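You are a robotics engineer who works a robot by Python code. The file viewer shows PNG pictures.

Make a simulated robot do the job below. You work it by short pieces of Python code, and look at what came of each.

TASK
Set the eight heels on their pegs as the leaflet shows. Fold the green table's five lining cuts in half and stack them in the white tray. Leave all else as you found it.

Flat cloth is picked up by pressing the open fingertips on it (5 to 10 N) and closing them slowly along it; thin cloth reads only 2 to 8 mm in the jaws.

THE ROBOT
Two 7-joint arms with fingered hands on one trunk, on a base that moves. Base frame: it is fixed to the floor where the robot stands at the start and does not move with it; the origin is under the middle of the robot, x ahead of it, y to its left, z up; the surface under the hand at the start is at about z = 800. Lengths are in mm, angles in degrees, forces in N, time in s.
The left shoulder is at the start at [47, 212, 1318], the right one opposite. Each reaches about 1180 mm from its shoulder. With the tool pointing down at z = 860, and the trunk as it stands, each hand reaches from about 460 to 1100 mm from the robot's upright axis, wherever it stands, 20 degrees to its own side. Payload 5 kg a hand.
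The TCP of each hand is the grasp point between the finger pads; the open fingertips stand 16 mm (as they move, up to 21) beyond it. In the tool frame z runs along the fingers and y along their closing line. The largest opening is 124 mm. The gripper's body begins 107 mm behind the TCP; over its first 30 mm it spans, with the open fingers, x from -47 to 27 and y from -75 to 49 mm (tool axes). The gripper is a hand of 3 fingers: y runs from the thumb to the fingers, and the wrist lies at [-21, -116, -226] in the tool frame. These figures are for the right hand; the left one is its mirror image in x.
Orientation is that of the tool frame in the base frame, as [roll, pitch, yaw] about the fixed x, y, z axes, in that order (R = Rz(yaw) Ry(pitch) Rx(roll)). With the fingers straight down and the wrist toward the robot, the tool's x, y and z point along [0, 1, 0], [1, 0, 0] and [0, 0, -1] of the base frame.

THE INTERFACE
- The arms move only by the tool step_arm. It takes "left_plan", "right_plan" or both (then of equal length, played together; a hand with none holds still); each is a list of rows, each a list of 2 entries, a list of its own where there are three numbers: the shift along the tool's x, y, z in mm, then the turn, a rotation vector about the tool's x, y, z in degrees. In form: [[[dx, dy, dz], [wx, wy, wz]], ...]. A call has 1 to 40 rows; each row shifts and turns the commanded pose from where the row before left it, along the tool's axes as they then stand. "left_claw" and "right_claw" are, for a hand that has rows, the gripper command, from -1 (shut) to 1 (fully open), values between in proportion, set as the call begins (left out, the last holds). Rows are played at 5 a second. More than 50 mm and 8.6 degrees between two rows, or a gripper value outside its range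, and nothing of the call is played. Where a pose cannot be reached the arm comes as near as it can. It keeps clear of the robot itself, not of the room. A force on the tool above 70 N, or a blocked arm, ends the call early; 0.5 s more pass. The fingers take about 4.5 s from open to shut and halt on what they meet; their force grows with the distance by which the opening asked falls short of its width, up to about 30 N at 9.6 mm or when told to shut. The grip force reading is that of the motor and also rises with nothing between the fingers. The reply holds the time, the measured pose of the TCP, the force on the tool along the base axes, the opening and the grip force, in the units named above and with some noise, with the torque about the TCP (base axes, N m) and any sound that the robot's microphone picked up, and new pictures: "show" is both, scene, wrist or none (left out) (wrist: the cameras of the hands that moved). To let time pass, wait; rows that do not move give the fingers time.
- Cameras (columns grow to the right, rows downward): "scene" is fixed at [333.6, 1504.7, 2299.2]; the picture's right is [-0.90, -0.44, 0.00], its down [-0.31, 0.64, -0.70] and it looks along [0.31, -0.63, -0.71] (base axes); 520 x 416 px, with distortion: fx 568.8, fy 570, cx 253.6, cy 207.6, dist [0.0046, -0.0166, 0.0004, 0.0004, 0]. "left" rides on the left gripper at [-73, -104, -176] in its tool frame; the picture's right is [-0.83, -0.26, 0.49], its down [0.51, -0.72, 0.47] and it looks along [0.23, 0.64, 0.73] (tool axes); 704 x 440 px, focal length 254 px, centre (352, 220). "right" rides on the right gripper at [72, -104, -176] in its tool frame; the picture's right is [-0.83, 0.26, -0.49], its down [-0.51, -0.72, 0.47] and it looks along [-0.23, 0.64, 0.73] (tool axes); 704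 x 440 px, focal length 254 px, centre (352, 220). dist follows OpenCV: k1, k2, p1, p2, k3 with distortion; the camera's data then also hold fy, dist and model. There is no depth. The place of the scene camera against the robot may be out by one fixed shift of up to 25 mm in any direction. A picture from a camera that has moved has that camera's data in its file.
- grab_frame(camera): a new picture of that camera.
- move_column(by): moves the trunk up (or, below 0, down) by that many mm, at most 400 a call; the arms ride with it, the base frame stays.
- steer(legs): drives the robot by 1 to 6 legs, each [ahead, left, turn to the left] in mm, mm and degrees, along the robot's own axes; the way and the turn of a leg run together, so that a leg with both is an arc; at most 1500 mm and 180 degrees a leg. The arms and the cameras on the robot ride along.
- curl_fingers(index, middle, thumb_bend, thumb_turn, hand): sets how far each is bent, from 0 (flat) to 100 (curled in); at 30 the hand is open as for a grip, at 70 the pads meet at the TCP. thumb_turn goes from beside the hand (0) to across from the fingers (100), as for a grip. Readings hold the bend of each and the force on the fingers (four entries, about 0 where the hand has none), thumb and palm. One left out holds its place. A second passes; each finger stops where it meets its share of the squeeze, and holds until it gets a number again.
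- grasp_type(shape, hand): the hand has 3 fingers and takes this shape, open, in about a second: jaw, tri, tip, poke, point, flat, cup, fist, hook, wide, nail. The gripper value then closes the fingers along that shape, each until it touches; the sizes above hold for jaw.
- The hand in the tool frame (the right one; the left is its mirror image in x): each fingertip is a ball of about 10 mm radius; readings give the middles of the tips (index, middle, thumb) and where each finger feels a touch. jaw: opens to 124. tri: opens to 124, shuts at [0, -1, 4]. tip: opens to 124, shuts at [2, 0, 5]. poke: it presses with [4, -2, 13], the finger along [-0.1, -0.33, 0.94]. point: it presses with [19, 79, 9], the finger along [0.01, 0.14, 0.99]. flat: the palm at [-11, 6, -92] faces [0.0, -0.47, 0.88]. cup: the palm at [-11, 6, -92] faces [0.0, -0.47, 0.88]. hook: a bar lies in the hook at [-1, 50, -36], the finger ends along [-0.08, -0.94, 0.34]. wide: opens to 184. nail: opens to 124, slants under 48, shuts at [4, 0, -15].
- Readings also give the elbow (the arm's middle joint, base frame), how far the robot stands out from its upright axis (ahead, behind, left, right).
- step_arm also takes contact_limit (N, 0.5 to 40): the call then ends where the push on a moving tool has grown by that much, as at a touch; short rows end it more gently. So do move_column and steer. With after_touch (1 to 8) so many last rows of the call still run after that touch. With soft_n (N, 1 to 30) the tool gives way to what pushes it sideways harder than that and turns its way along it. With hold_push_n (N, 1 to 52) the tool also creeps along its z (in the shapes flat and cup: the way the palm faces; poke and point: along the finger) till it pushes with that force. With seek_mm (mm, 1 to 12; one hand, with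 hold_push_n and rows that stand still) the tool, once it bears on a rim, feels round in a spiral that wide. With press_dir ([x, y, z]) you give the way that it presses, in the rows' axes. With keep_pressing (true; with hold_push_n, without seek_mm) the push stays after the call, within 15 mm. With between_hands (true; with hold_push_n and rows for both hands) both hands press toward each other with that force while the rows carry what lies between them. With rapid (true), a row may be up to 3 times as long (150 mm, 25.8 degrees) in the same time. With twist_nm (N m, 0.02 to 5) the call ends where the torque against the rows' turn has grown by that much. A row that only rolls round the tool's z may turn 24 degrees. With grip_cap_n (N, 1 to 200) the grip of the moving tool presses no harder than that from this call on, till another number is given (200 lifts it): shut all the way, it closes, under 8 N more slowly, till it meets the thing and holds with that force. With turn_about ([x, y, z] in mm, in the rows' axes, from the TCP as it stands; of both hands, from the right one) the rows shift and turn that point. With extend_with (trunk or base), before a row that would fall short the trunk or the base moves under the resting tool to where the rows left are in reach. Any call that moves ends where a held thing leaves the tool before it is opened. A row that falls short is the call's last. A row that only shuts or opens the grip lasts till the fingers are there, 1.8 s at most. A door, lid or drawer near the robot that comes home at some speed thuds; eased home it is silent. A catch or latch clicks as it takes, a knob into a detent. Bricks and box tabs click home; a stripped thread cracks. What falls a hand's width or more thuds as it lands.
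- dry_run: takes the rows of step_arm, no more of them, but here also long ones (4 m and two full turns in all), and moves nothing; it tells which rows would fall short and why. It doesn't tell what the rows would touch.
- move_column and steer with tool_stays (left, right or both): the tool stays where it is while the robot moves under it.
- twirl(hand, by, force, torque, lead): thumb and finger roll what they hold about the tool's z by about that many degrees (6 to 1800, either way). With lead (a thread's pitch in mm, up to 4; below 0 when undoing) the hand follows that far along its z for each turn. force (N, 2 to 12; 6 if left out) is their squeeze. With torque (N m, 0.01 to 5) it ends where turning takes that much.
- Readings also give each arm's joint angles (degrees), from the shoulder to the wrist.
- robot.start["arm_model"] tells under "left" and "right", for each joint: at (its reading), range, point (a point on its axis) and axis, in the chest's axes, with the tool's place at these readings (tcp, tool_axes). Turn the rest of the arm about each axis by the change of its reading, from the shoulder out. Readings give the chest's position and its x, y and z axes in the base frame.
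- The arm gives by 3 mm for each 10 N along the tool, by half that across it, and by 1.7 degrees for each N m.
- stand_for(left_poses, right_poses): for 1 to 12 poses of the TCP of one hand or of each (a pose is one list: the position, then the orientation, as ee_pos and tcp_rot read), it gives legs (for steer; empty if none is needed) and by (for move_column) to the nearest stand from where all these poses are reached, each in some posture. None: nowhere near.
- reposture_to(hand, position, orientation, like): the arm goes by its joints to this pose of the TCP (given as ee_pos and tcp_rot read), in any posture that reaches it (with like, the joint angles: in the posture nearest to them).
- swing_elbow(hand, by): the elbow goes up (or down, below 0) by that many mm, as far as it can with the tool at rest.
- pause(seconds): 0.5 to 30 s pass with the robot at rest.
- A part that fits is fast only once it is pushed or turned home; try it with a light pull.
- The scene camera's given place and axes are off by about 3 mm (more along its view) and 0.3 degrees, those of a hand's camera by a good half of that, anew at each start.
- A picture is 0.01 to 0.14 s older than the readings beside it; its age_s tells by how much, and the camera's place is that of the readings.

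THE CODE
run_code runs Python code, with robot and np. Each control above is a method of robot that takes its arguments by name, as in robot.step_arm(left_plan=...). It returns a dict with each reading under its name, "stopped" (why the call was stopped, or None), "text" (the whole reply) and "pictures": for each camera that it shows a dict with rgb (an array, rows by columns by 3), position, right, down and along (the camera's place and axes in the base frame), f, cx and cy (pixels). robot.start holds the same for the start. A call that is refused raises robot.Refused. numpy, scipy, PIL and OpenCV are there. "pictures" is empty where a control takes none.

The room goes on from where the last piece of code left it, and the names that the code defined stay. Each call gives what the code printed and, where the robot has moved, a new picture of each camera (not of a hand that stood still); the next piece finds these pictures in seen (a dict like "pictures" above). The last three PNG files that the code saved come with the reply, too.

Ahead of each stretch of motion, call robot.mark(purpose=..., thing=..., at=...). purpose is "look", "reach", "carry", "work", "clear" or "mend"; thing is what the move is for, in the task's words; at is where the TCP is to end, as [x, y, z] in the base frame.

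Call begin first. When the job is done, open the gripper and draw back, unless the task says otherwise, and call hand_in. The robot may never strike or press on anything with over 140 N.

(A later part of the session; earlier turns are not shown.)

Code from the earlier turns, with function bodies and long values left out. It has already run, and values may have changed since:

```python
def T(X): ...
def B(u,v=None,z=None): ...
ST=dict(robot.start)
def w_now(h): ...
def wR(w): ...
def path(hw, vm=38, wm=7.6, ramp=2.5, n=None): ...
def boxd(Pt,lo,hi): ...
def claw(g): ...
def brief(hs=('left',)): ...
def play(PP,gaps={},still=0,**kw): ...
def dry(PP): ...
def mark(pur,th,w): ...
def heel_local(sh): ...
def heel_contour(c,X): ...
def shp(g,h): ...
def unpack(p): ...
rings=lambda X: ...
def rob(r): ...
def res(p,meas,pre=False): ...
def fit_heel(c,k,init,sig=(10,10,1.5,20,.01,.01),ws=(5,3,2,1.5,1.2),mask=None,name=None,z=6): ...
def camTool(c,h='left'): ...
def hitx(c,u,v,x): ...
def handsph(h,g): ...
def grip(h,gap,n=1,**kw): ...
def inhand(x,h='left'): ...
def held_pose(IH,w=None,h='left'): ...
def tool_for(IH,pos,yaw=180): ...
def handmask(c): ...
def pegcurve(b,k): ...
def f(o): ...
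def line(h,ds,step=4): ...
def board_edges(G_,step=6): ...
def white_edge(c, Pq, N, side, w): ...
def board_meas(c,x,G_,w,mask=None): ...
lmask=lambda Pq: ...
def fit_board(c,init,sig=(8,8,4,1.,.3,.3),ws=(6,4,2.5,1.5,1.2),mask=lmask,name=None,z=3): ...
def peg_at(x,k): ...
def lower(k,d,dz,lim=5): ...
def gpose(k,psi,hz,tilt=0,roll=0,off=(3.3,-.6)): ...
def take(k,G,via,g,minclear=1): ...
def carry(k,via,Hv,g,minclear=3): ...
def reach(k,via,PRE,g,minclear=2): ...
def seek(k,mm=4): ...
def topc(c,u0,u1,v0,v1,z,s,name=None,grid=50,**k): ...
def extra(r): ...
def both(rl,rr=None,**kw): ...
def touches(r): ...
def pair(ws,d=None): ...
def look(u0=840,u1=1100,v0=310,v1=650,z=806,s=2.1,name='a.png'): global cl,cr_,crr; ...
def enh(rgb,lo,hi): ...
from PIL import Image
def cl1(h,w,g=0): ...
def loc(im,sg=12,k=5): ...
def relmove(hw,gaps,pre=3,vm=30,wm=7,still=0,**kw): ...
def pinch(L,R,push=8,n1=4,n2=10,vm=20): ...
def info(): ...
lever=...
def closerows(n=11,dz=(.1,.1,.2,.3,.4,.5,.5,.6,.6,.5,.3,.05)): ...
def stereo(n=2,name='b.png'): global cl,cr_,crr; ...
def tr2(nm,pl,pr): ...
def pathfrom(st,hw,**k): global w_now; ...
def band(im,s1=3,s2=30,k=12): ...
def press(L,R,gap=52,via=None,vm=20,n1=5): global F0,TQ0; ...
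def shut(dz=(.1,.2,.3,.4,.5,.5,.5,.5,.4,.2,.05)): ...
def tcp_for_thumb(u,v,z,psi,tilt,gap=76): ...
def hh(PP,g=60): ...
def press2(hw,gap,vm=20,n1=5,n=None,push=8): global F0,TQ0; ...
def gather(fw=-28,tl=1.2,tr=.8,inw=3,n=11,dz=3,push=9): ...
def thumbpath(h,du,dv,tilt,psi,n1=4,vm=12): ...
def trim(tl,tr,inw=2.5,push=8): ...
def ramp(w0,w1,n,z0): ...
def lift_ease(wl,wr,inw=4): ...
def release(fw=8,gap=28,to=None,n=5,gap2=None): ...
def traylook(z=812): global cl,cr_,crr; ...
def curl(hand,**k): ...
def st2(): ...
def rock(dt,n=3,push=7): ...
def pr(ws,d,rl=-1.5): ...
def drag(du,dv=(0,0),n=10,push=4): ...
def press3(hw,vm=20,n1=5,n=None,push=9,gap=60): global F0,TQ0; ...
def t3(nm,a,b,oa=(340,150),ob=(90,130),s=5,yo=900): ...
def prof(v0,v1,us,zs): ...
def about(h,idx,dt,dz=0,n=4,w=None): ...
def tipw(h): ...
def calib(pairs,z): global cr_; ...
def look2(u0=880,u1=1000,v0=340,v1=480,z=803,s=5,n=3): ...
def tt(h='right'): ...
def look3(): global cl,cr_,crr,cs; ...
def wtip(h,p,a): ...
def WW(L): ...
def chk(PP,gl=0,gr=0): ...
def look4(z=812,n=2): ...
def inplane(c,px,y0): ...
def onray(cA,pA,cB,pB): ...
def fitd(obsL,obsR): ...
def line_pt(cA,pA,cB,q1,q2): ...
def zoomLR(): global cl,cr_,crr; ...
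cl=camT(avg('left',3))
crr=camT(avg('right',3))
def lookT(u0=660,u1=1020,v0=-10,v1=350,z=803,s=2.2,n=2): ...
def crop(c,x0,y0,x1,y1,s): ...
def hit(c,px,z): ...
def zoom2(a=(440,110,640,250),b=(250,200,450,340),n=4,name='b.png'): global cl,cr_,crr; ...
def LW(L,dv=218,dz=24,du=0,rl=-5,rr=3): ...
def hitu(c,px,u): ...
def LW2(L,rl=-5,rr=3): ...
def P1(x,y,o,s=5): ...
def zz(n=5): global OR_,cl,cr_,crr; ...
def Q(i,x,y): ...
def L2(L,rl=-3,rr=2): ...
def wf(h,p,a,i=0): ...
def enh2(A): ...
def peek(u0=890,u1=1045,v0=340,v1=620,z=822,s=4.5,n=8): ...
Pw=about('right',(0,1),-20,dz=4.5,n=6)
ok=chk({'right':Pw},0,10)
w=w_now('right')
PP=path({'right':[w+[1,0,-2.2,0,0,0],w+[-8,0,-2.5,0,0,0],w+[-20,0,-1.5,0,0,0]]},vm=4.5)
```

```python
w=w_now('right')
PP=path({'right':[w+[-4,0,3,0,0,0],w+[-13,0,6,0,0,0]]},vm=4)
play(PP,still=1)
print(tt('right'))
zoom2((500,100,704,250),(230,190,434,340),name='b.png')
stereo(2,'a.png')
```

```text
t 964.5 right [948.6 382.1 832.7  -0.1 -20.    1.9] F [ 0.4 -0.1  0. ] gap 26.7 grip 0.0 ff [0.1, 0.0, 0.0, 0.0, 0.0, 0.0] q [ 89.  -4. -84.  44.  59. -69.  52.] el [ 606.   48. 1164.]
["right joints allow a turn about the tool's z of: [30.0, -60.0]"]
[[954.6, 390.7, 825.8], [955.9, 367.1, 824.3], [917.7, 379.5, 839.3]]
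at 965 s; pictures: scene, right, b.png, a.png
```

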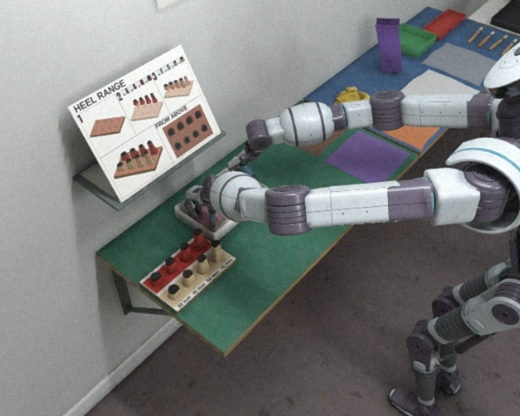

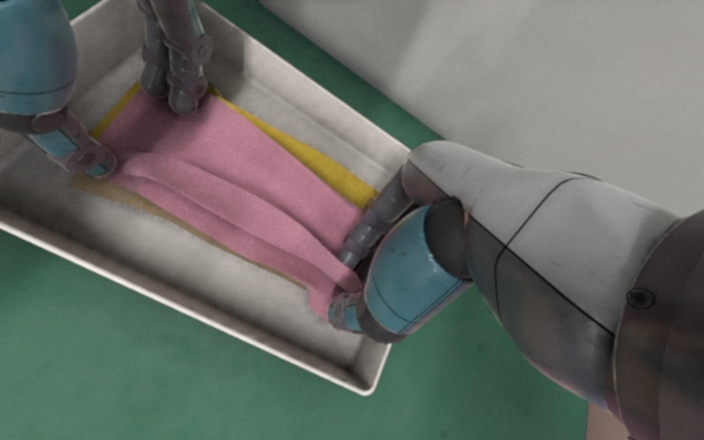

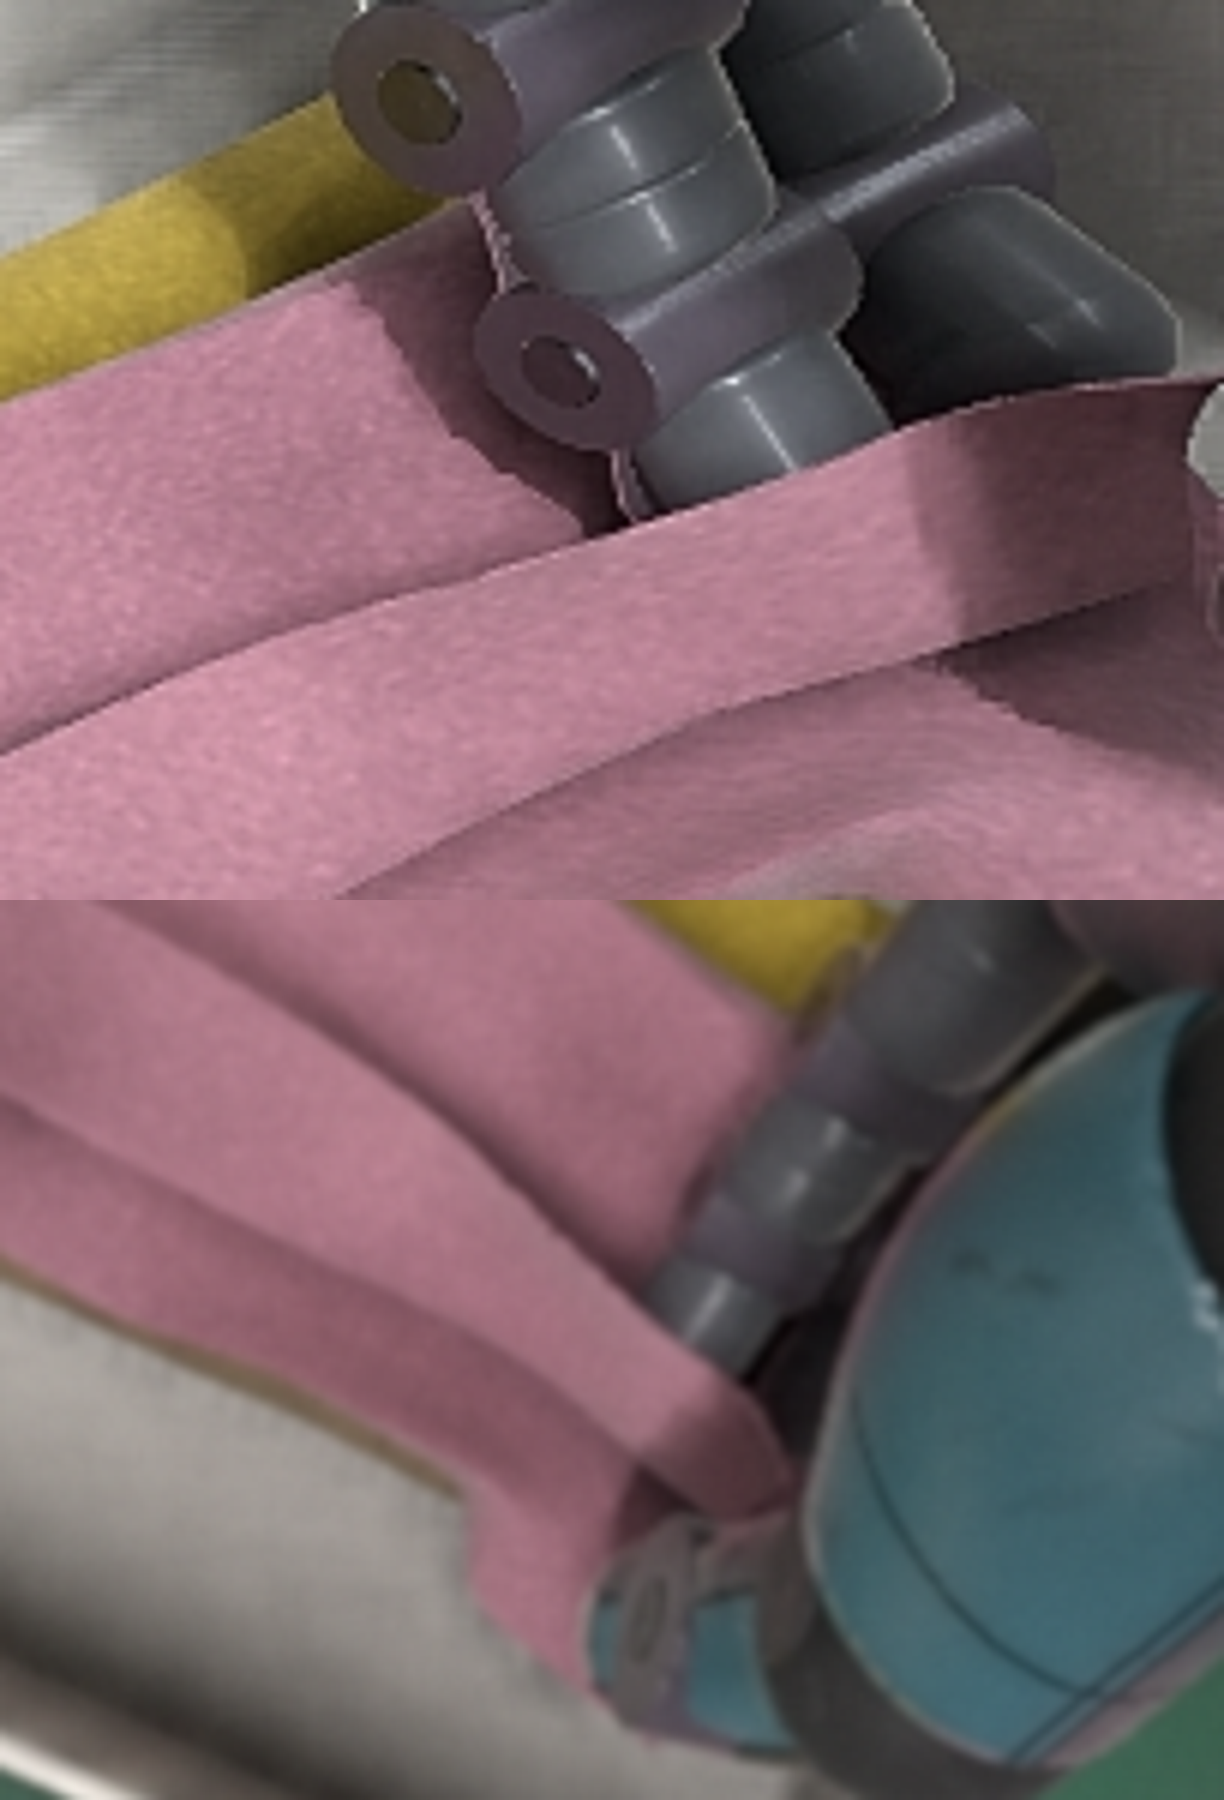

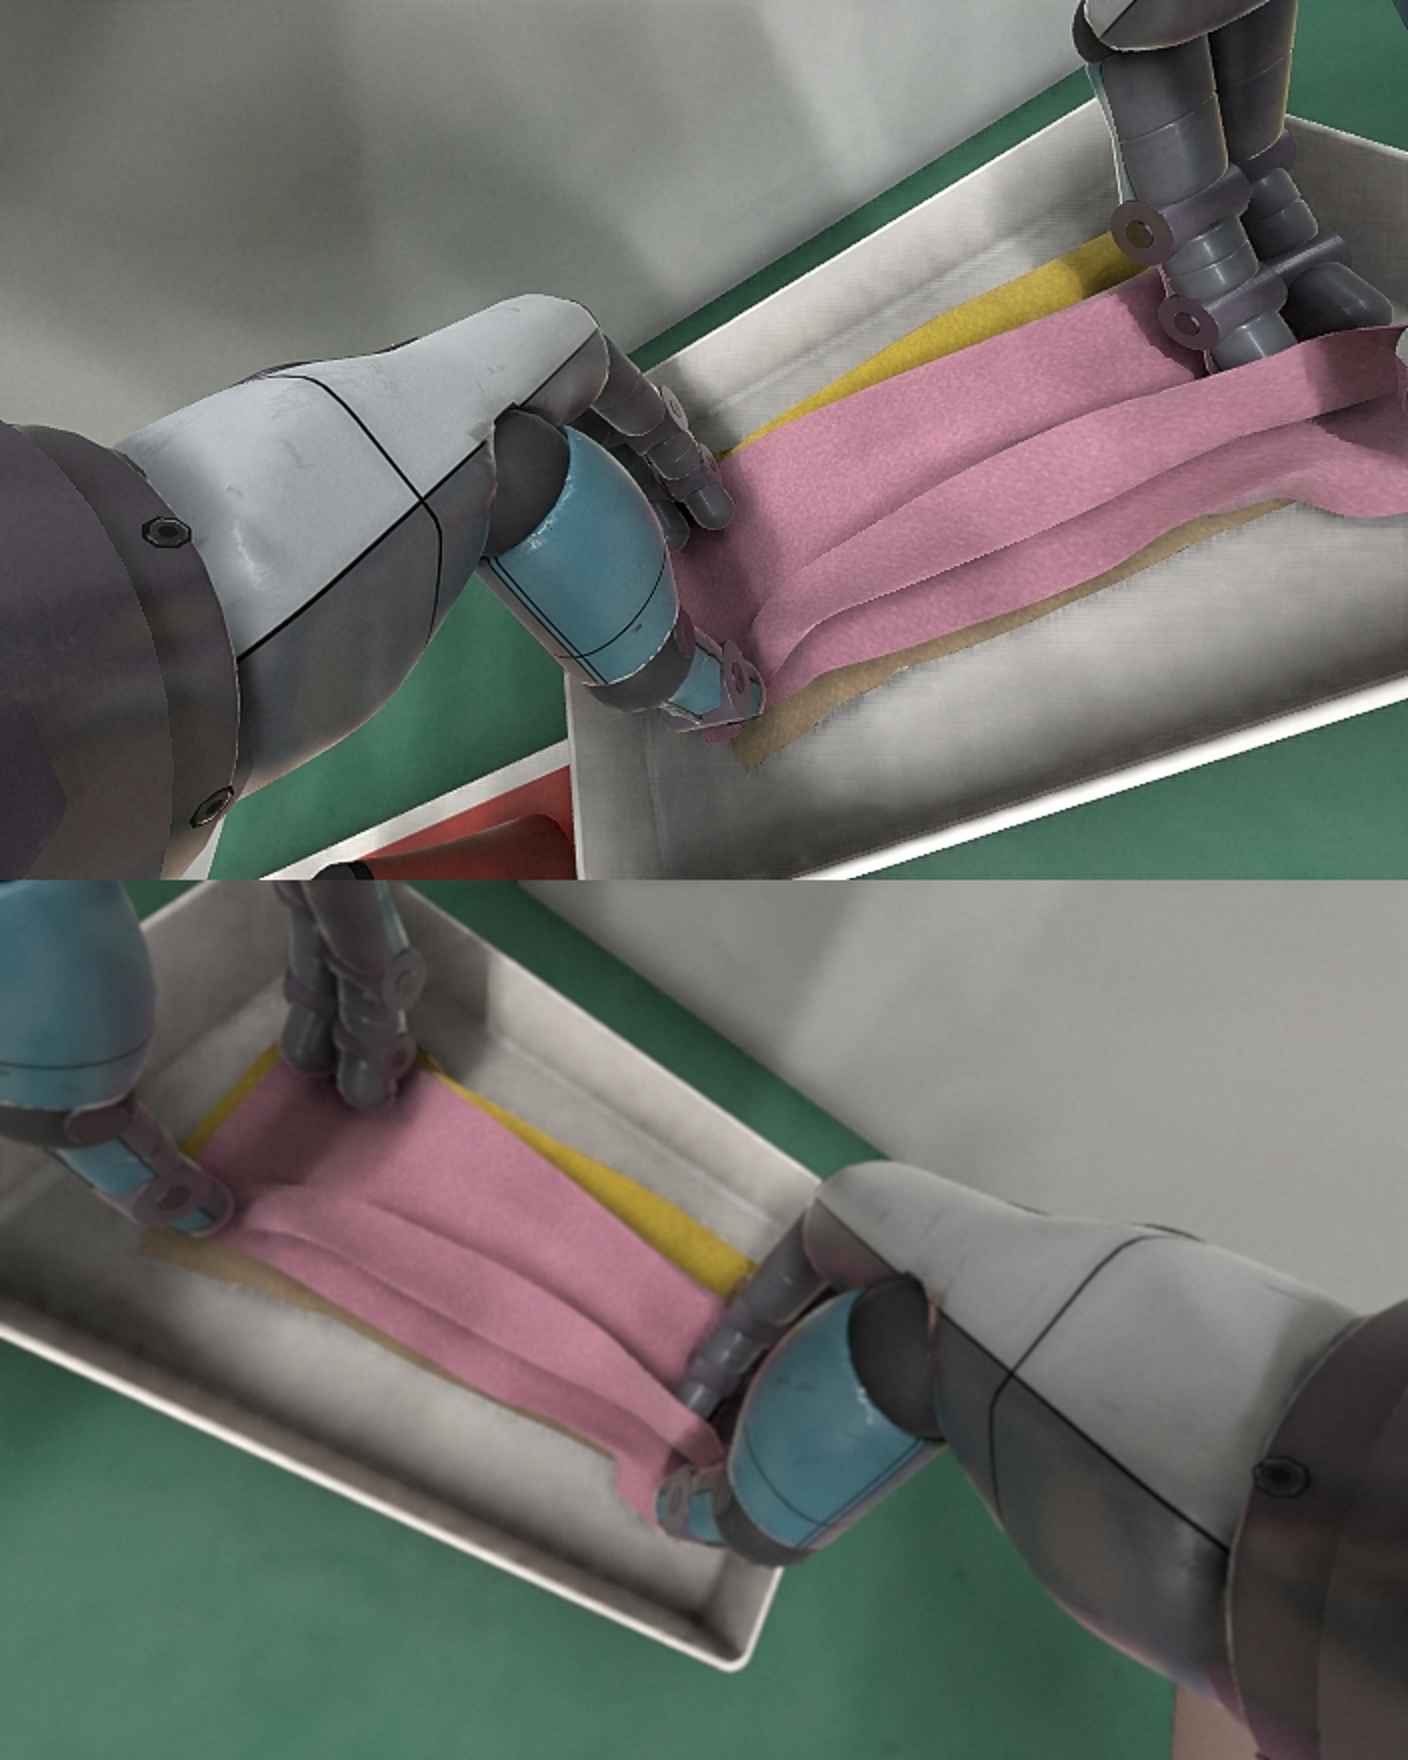

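```python
stereo(14,'a.png')
def ee(A,lo=30,hi=200): return np.clip((A.astype(float)-lo)/(hi-lo)*255,0,255).astype(np.uint8)
Image.fromarray(np.vstack([ee(crop(cl,604,130,704,240,10),20,190),ee(crop(crr,300,230,400,330,10),20,170)])).save('b.png')
Image.fromarray(np.vstack([ee(crop(cl,350,250,480,380,8),40,220),ee(crop(crr,90,120,220,220,8),40,200)])).save('c.png')
```

```text
at 965 s; pictures: a.png, c.png
```

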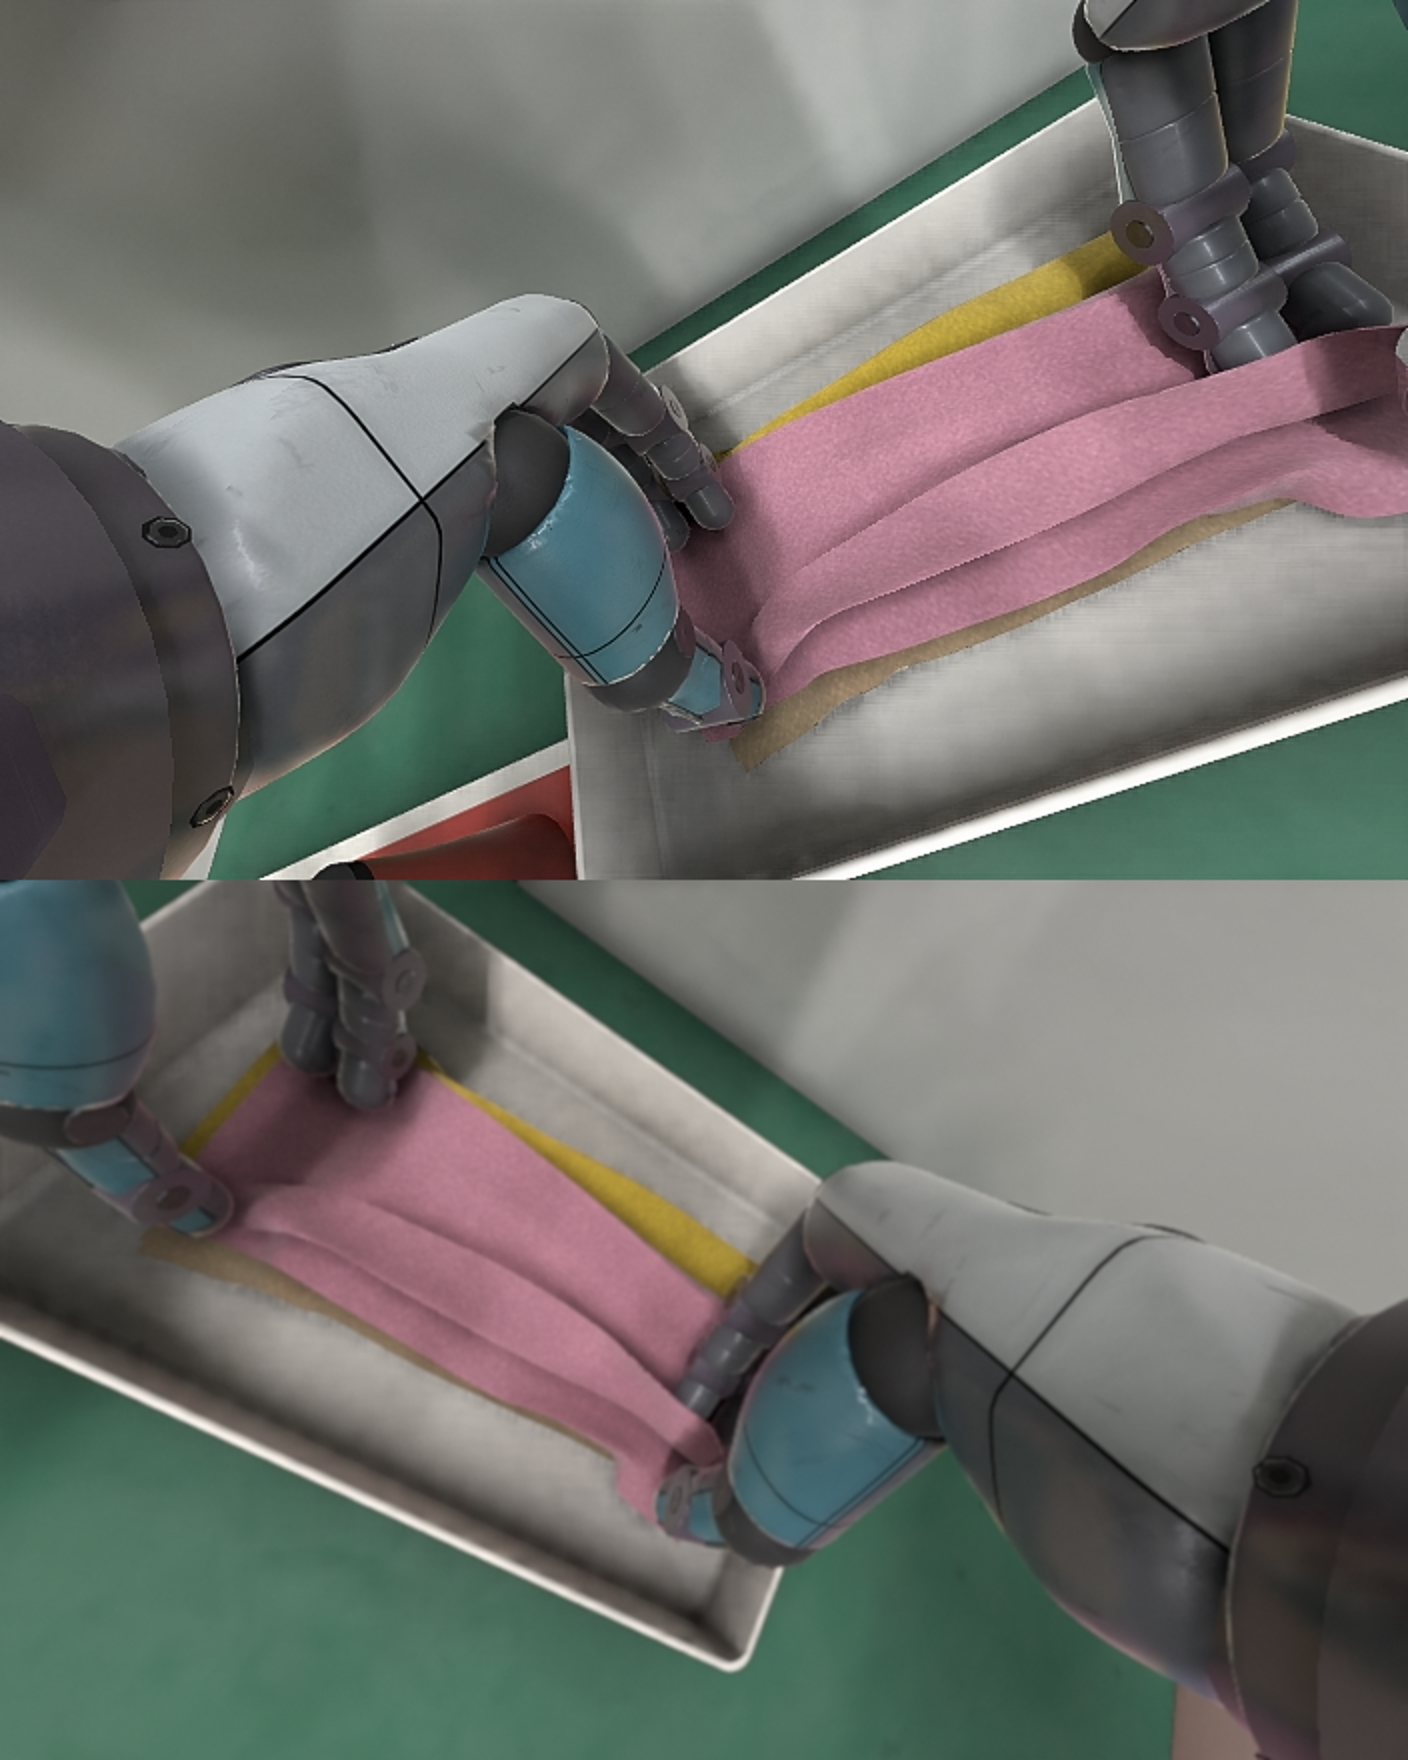

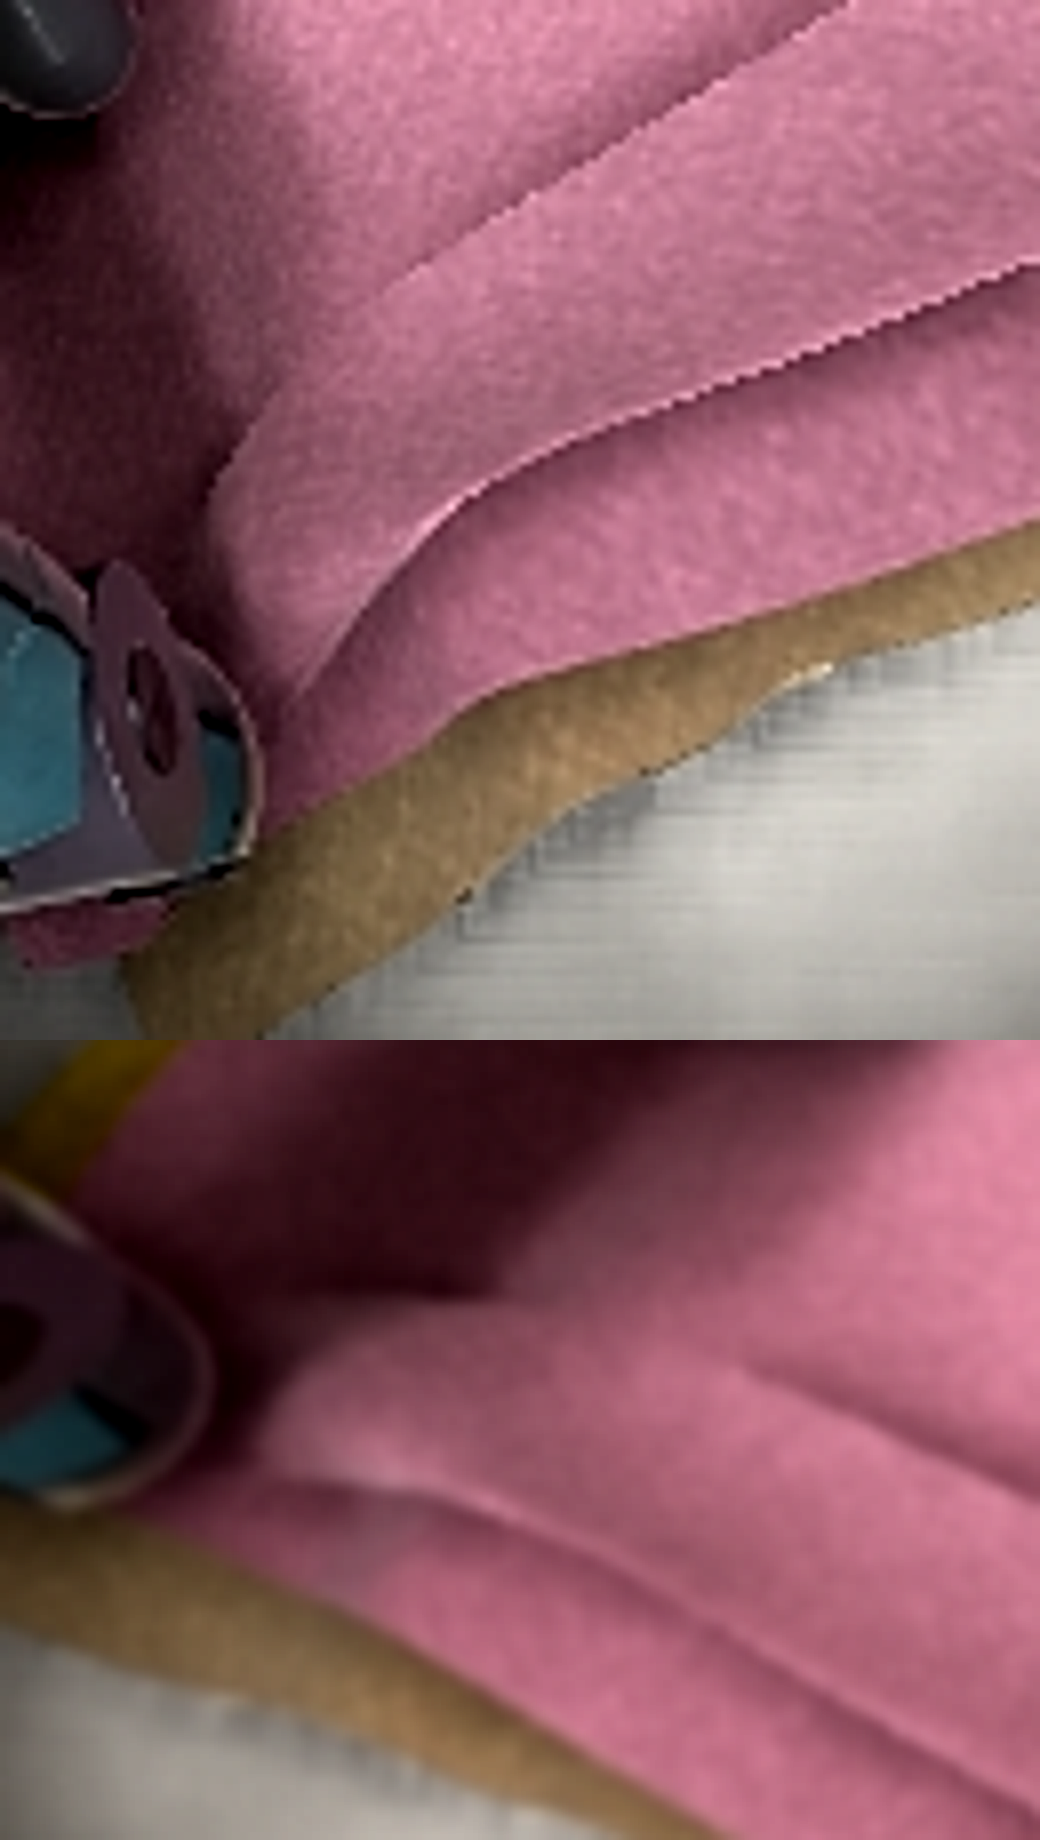

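View /workdir/runs/start0/b.png

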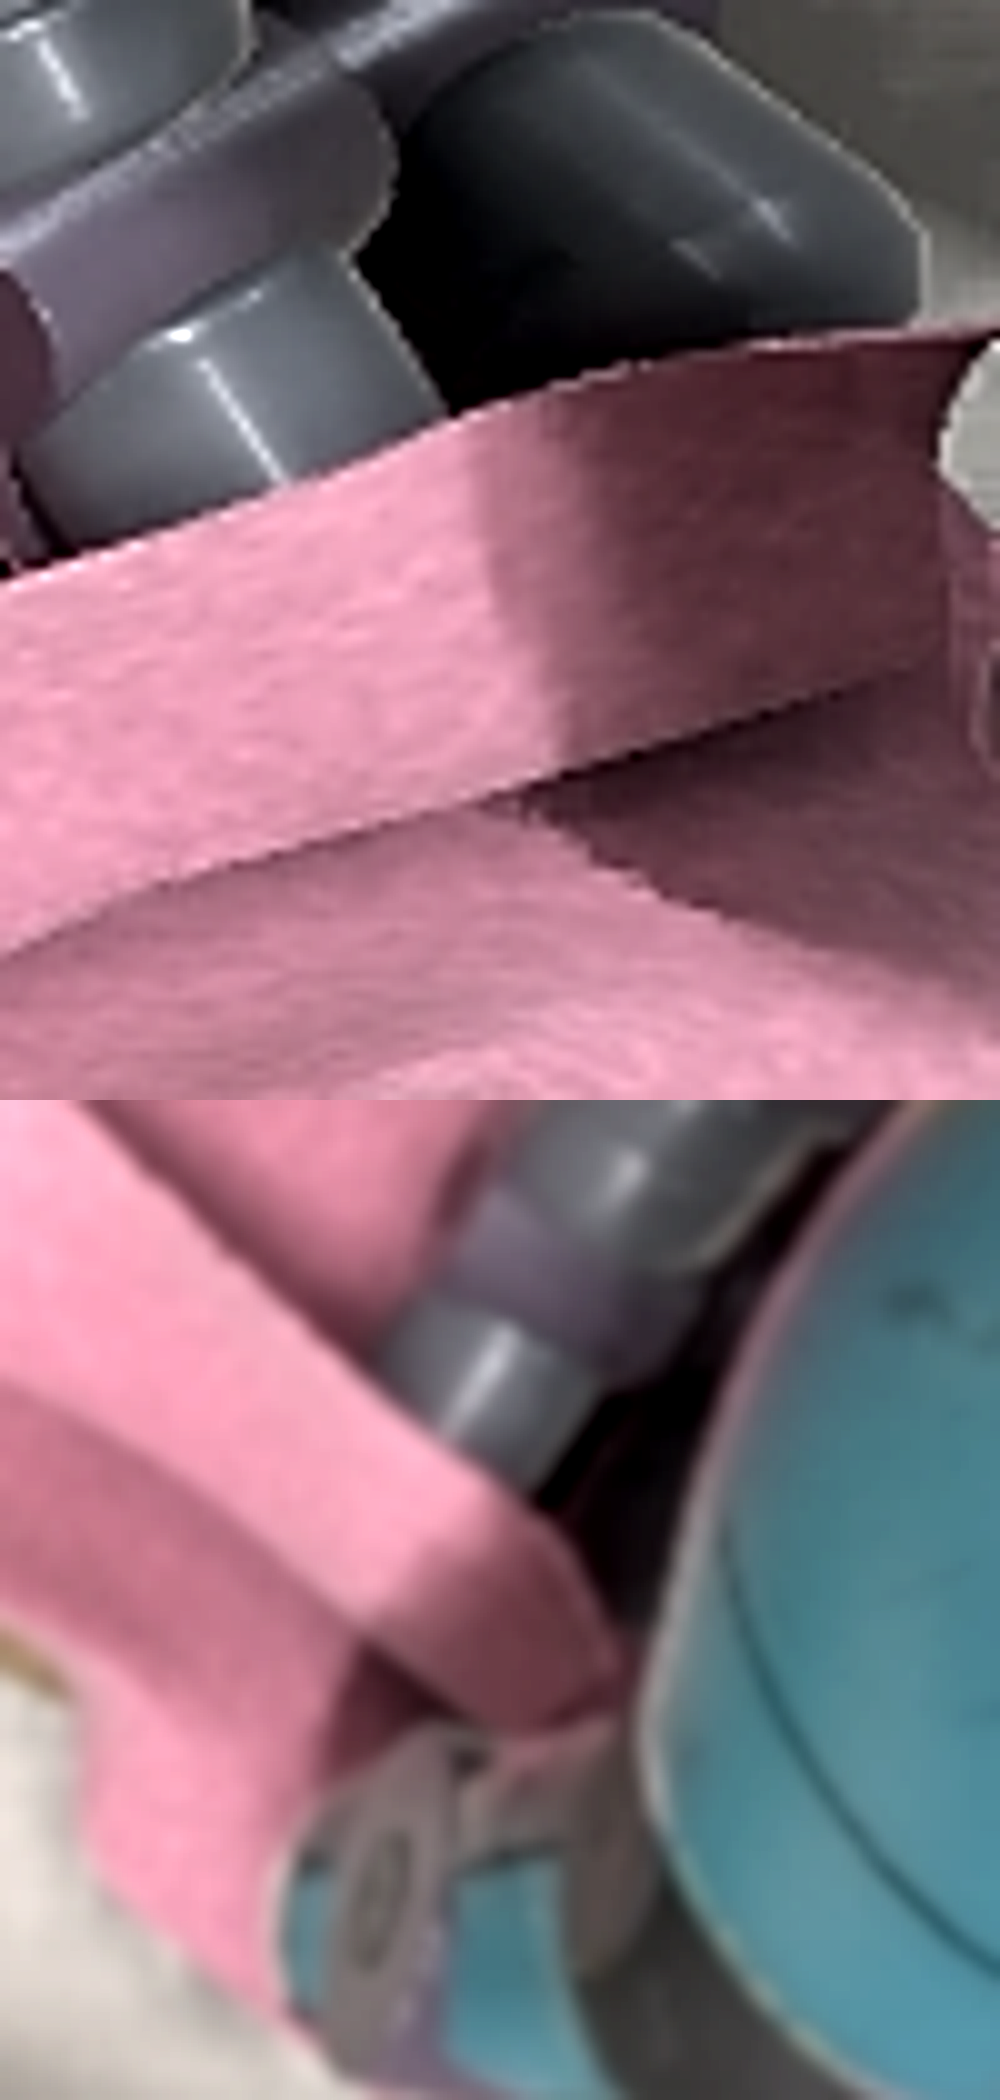

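```python
robot.mark(purpose='mend',thing='pink lining cut',at=B(978,383,828).tolist())
def wf2(h,p,a):
    w=np.r_[0,0,0,a];return np.r_[np.array(p)-wR(w)@np.mean(ST[h+'_fingertips'][:2],0),a]
PP=path({'right':[wf2('right',(959,379,820),(0,-20,2)),wf2('right',(968,379,819),(0,-20,2)),wf2('right',(984,379,819),(0,-19,2)),wf2('right',(991,379,830),(0,-12,2)),wf2('right',(996,379,836),(0,-1,2))]},vm=6,wm=4)
ok=chk(PP,0,25)
play(PP,still=1)
curl('right',index=64,middle=64,thumb_bend=67)
print(tt('right'));peek(890,1060,335,625,818,4.6,6)
```

```text
every row is in reach
right fingertips at the last pose, as now bent (base frame): [[1062.0, 131.0, 836.0], [1056.0, 108.0, 835.0], [1020.0, 131.0, 838.0]]
right 13 rows; ik err 0.0; q [ 89.   0. -90.  55.  41. -60.  69.] hand-table 3@5; hand-tray 17@8;
hh (np.float64(43.9), 13) min 16.9
t 967.5 right [987.3 382.5 841.    0.2  -1.4   2.1] F [ 0.1 -0.2 -0.1] gap 26.7 grip 0.0 ff [0.0, 0.0, 0.0, 0.0, 0.0, 0.0] q [ 89.   0. -90.  55.  42. -60.  69.] el [ 610.   13. 1162.]
["right joints allow a turn about the tool's z of: [50.0, -80.0]"]
[[1005.4, 390.6, 835.6], [1005.0, 366.5, 835.3], [970.1, 382.7, 837.3]]
at 969 s; pictures: scene, right, b.png, a.png
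```

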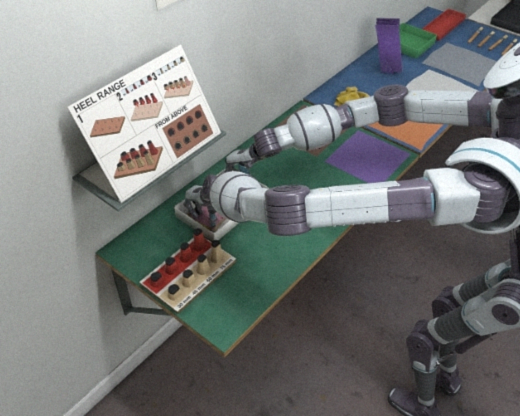

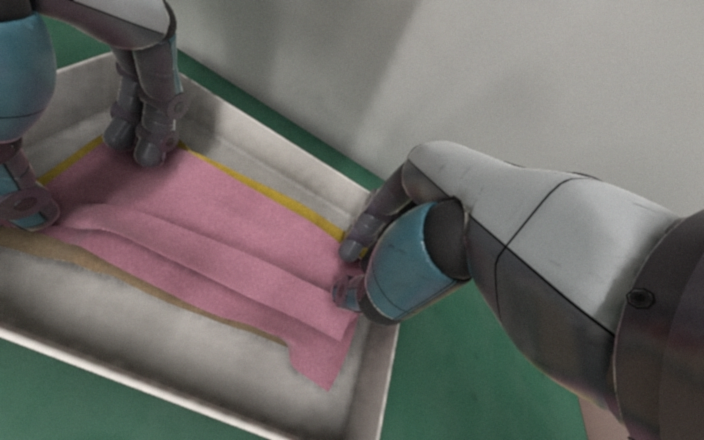

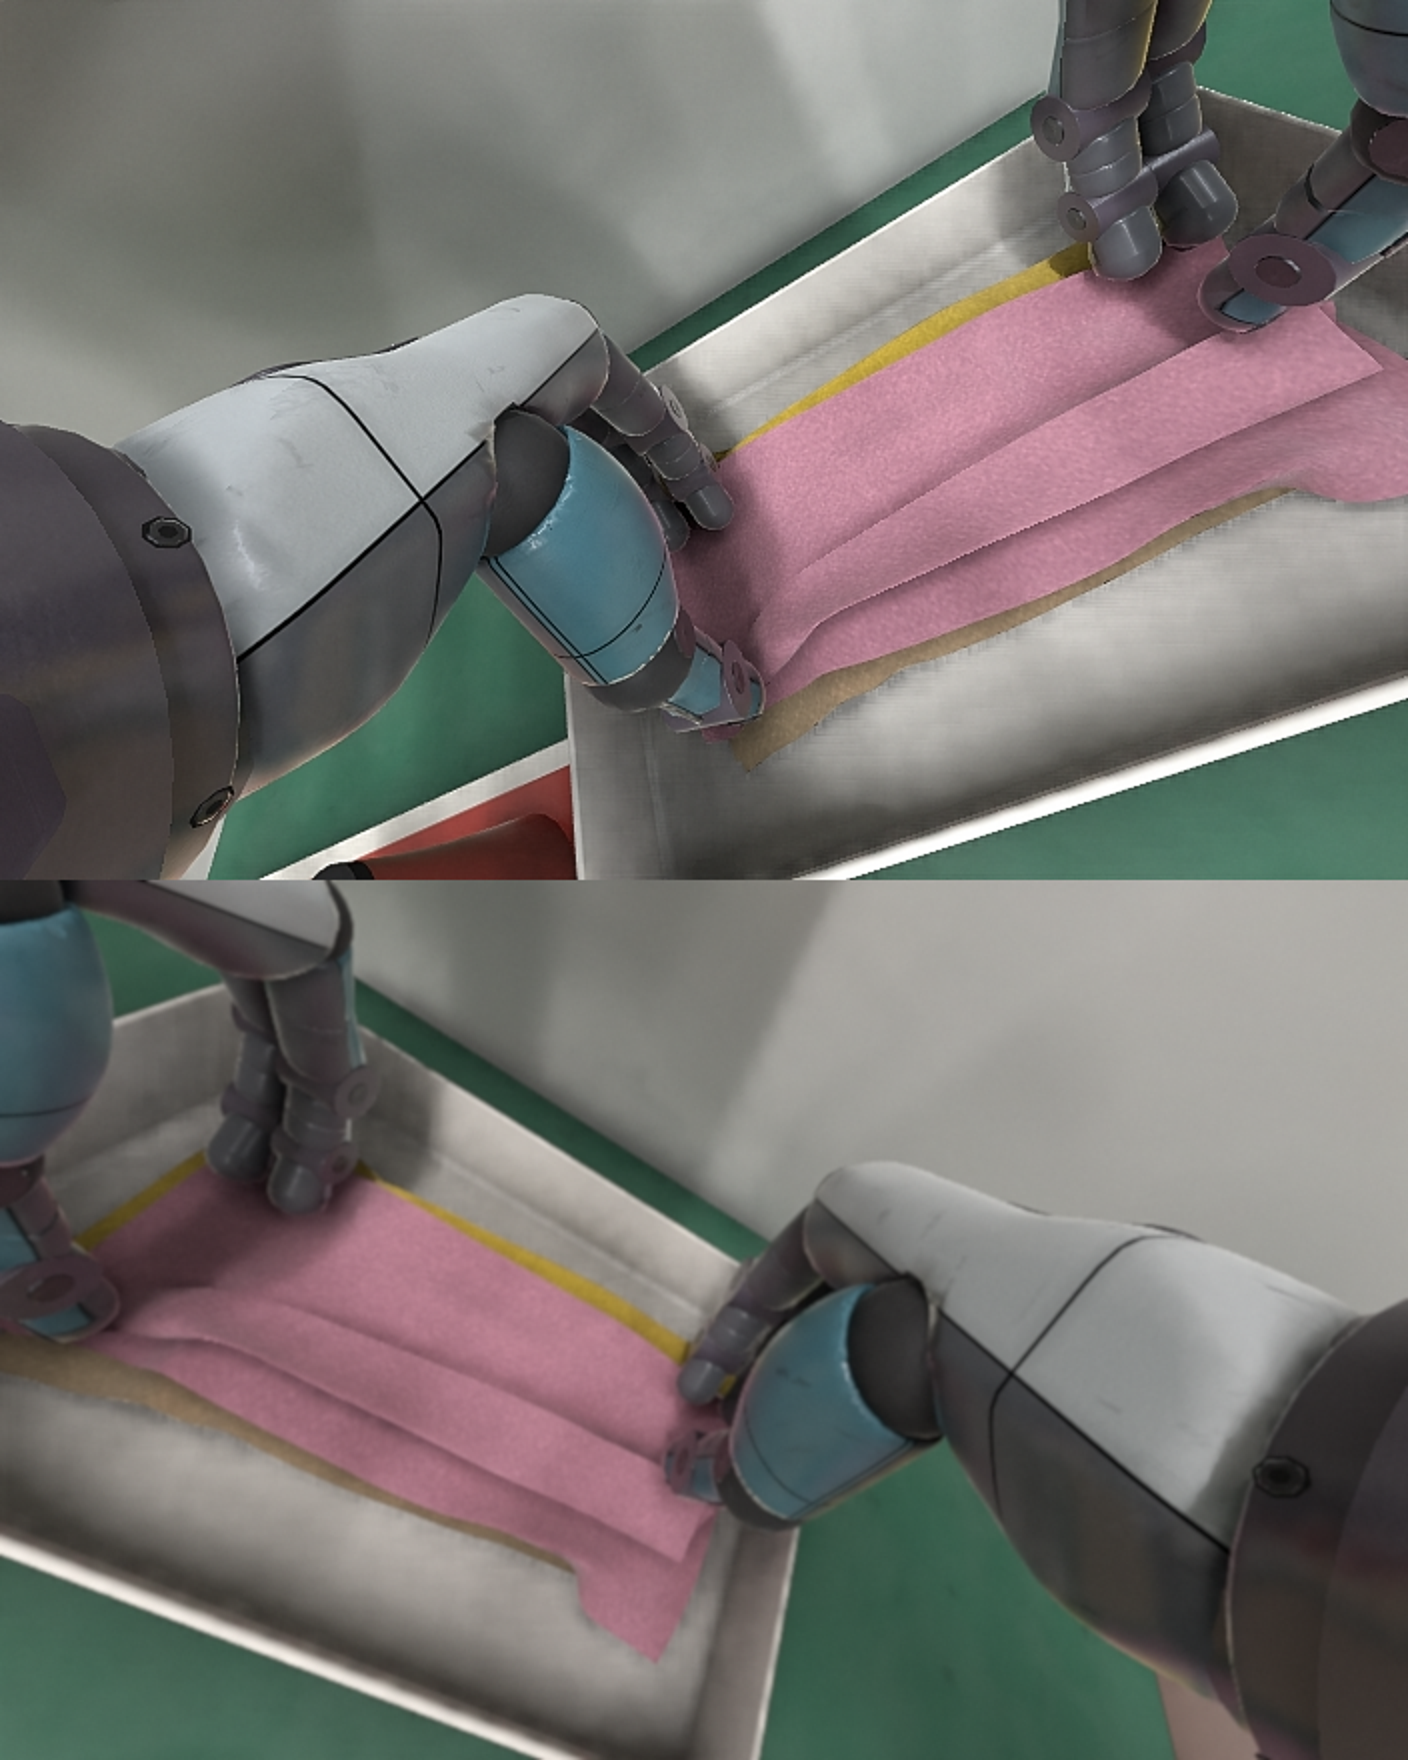

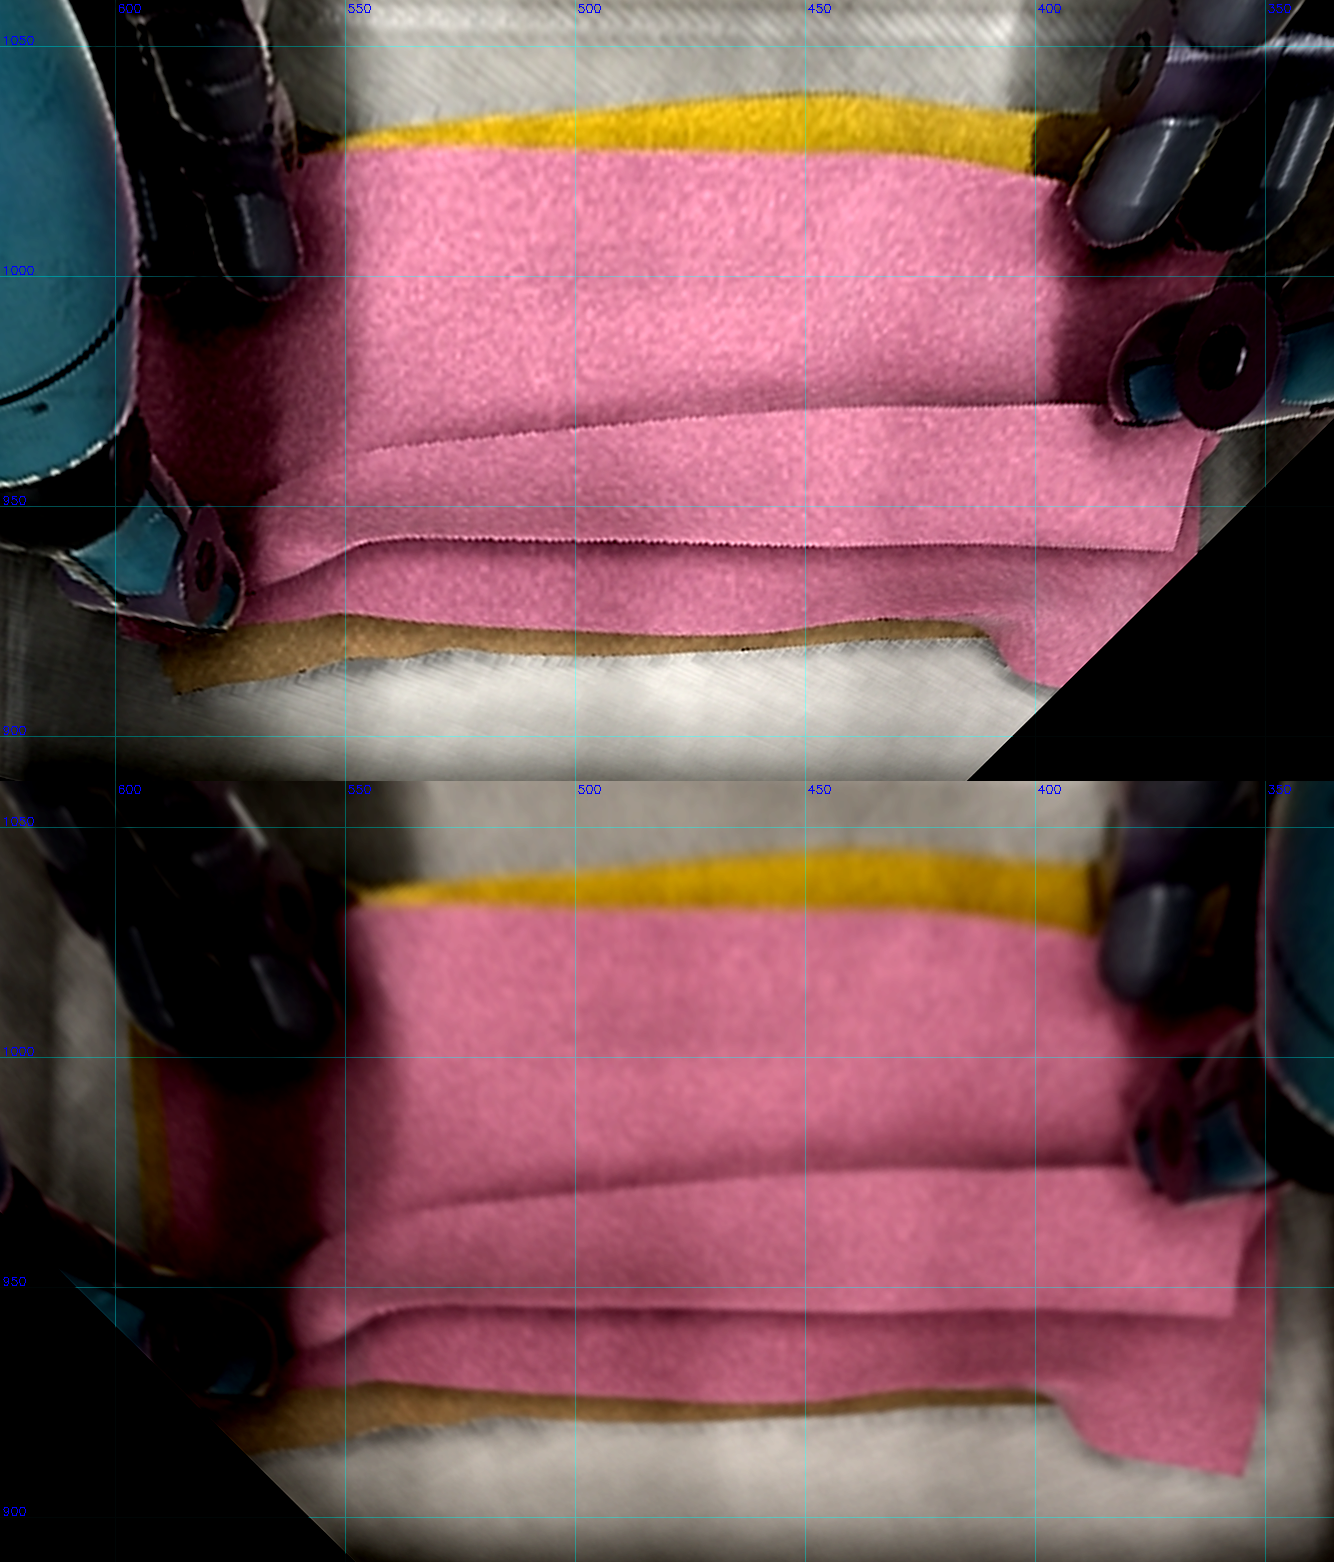

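```python
st2(); print(tt('left'),tt('right'))
peek(890,1060,335,625,818,4.6,6)
```

```text
left [988.1 576.7 820.2  -0.1   0.   -2.2] lever [ 6.9 12.3 -7.3] tips [[-8.9, 16.9, 4.8], [16.0, 18.3, 4.0], [4.6, -55.3, 2.4]] bend [65.0, 65.0, 44.0, 100.0]
right [986.6 382.7 840.8   0.1  -1.4   2.2] lever [  0. -inf  inf] tips [[7.7, 18.9, 5.0], [-16.4, 18.5, 4.4], [-0.1, -16.4, 3.9]] bend [64.0, 64.0, 67.0, 100.0]
[[1005.0, 567.5, 815.7], [1006.5, 592.5, 815.6], [932.8, 581.3, 817.6]] [[1005.4, 390.6, 835.6], [1005.0, 366.5, 835.3], [970.1, 382.7, 837.3]]
at 969 s; pictures: b.png, a.png
```

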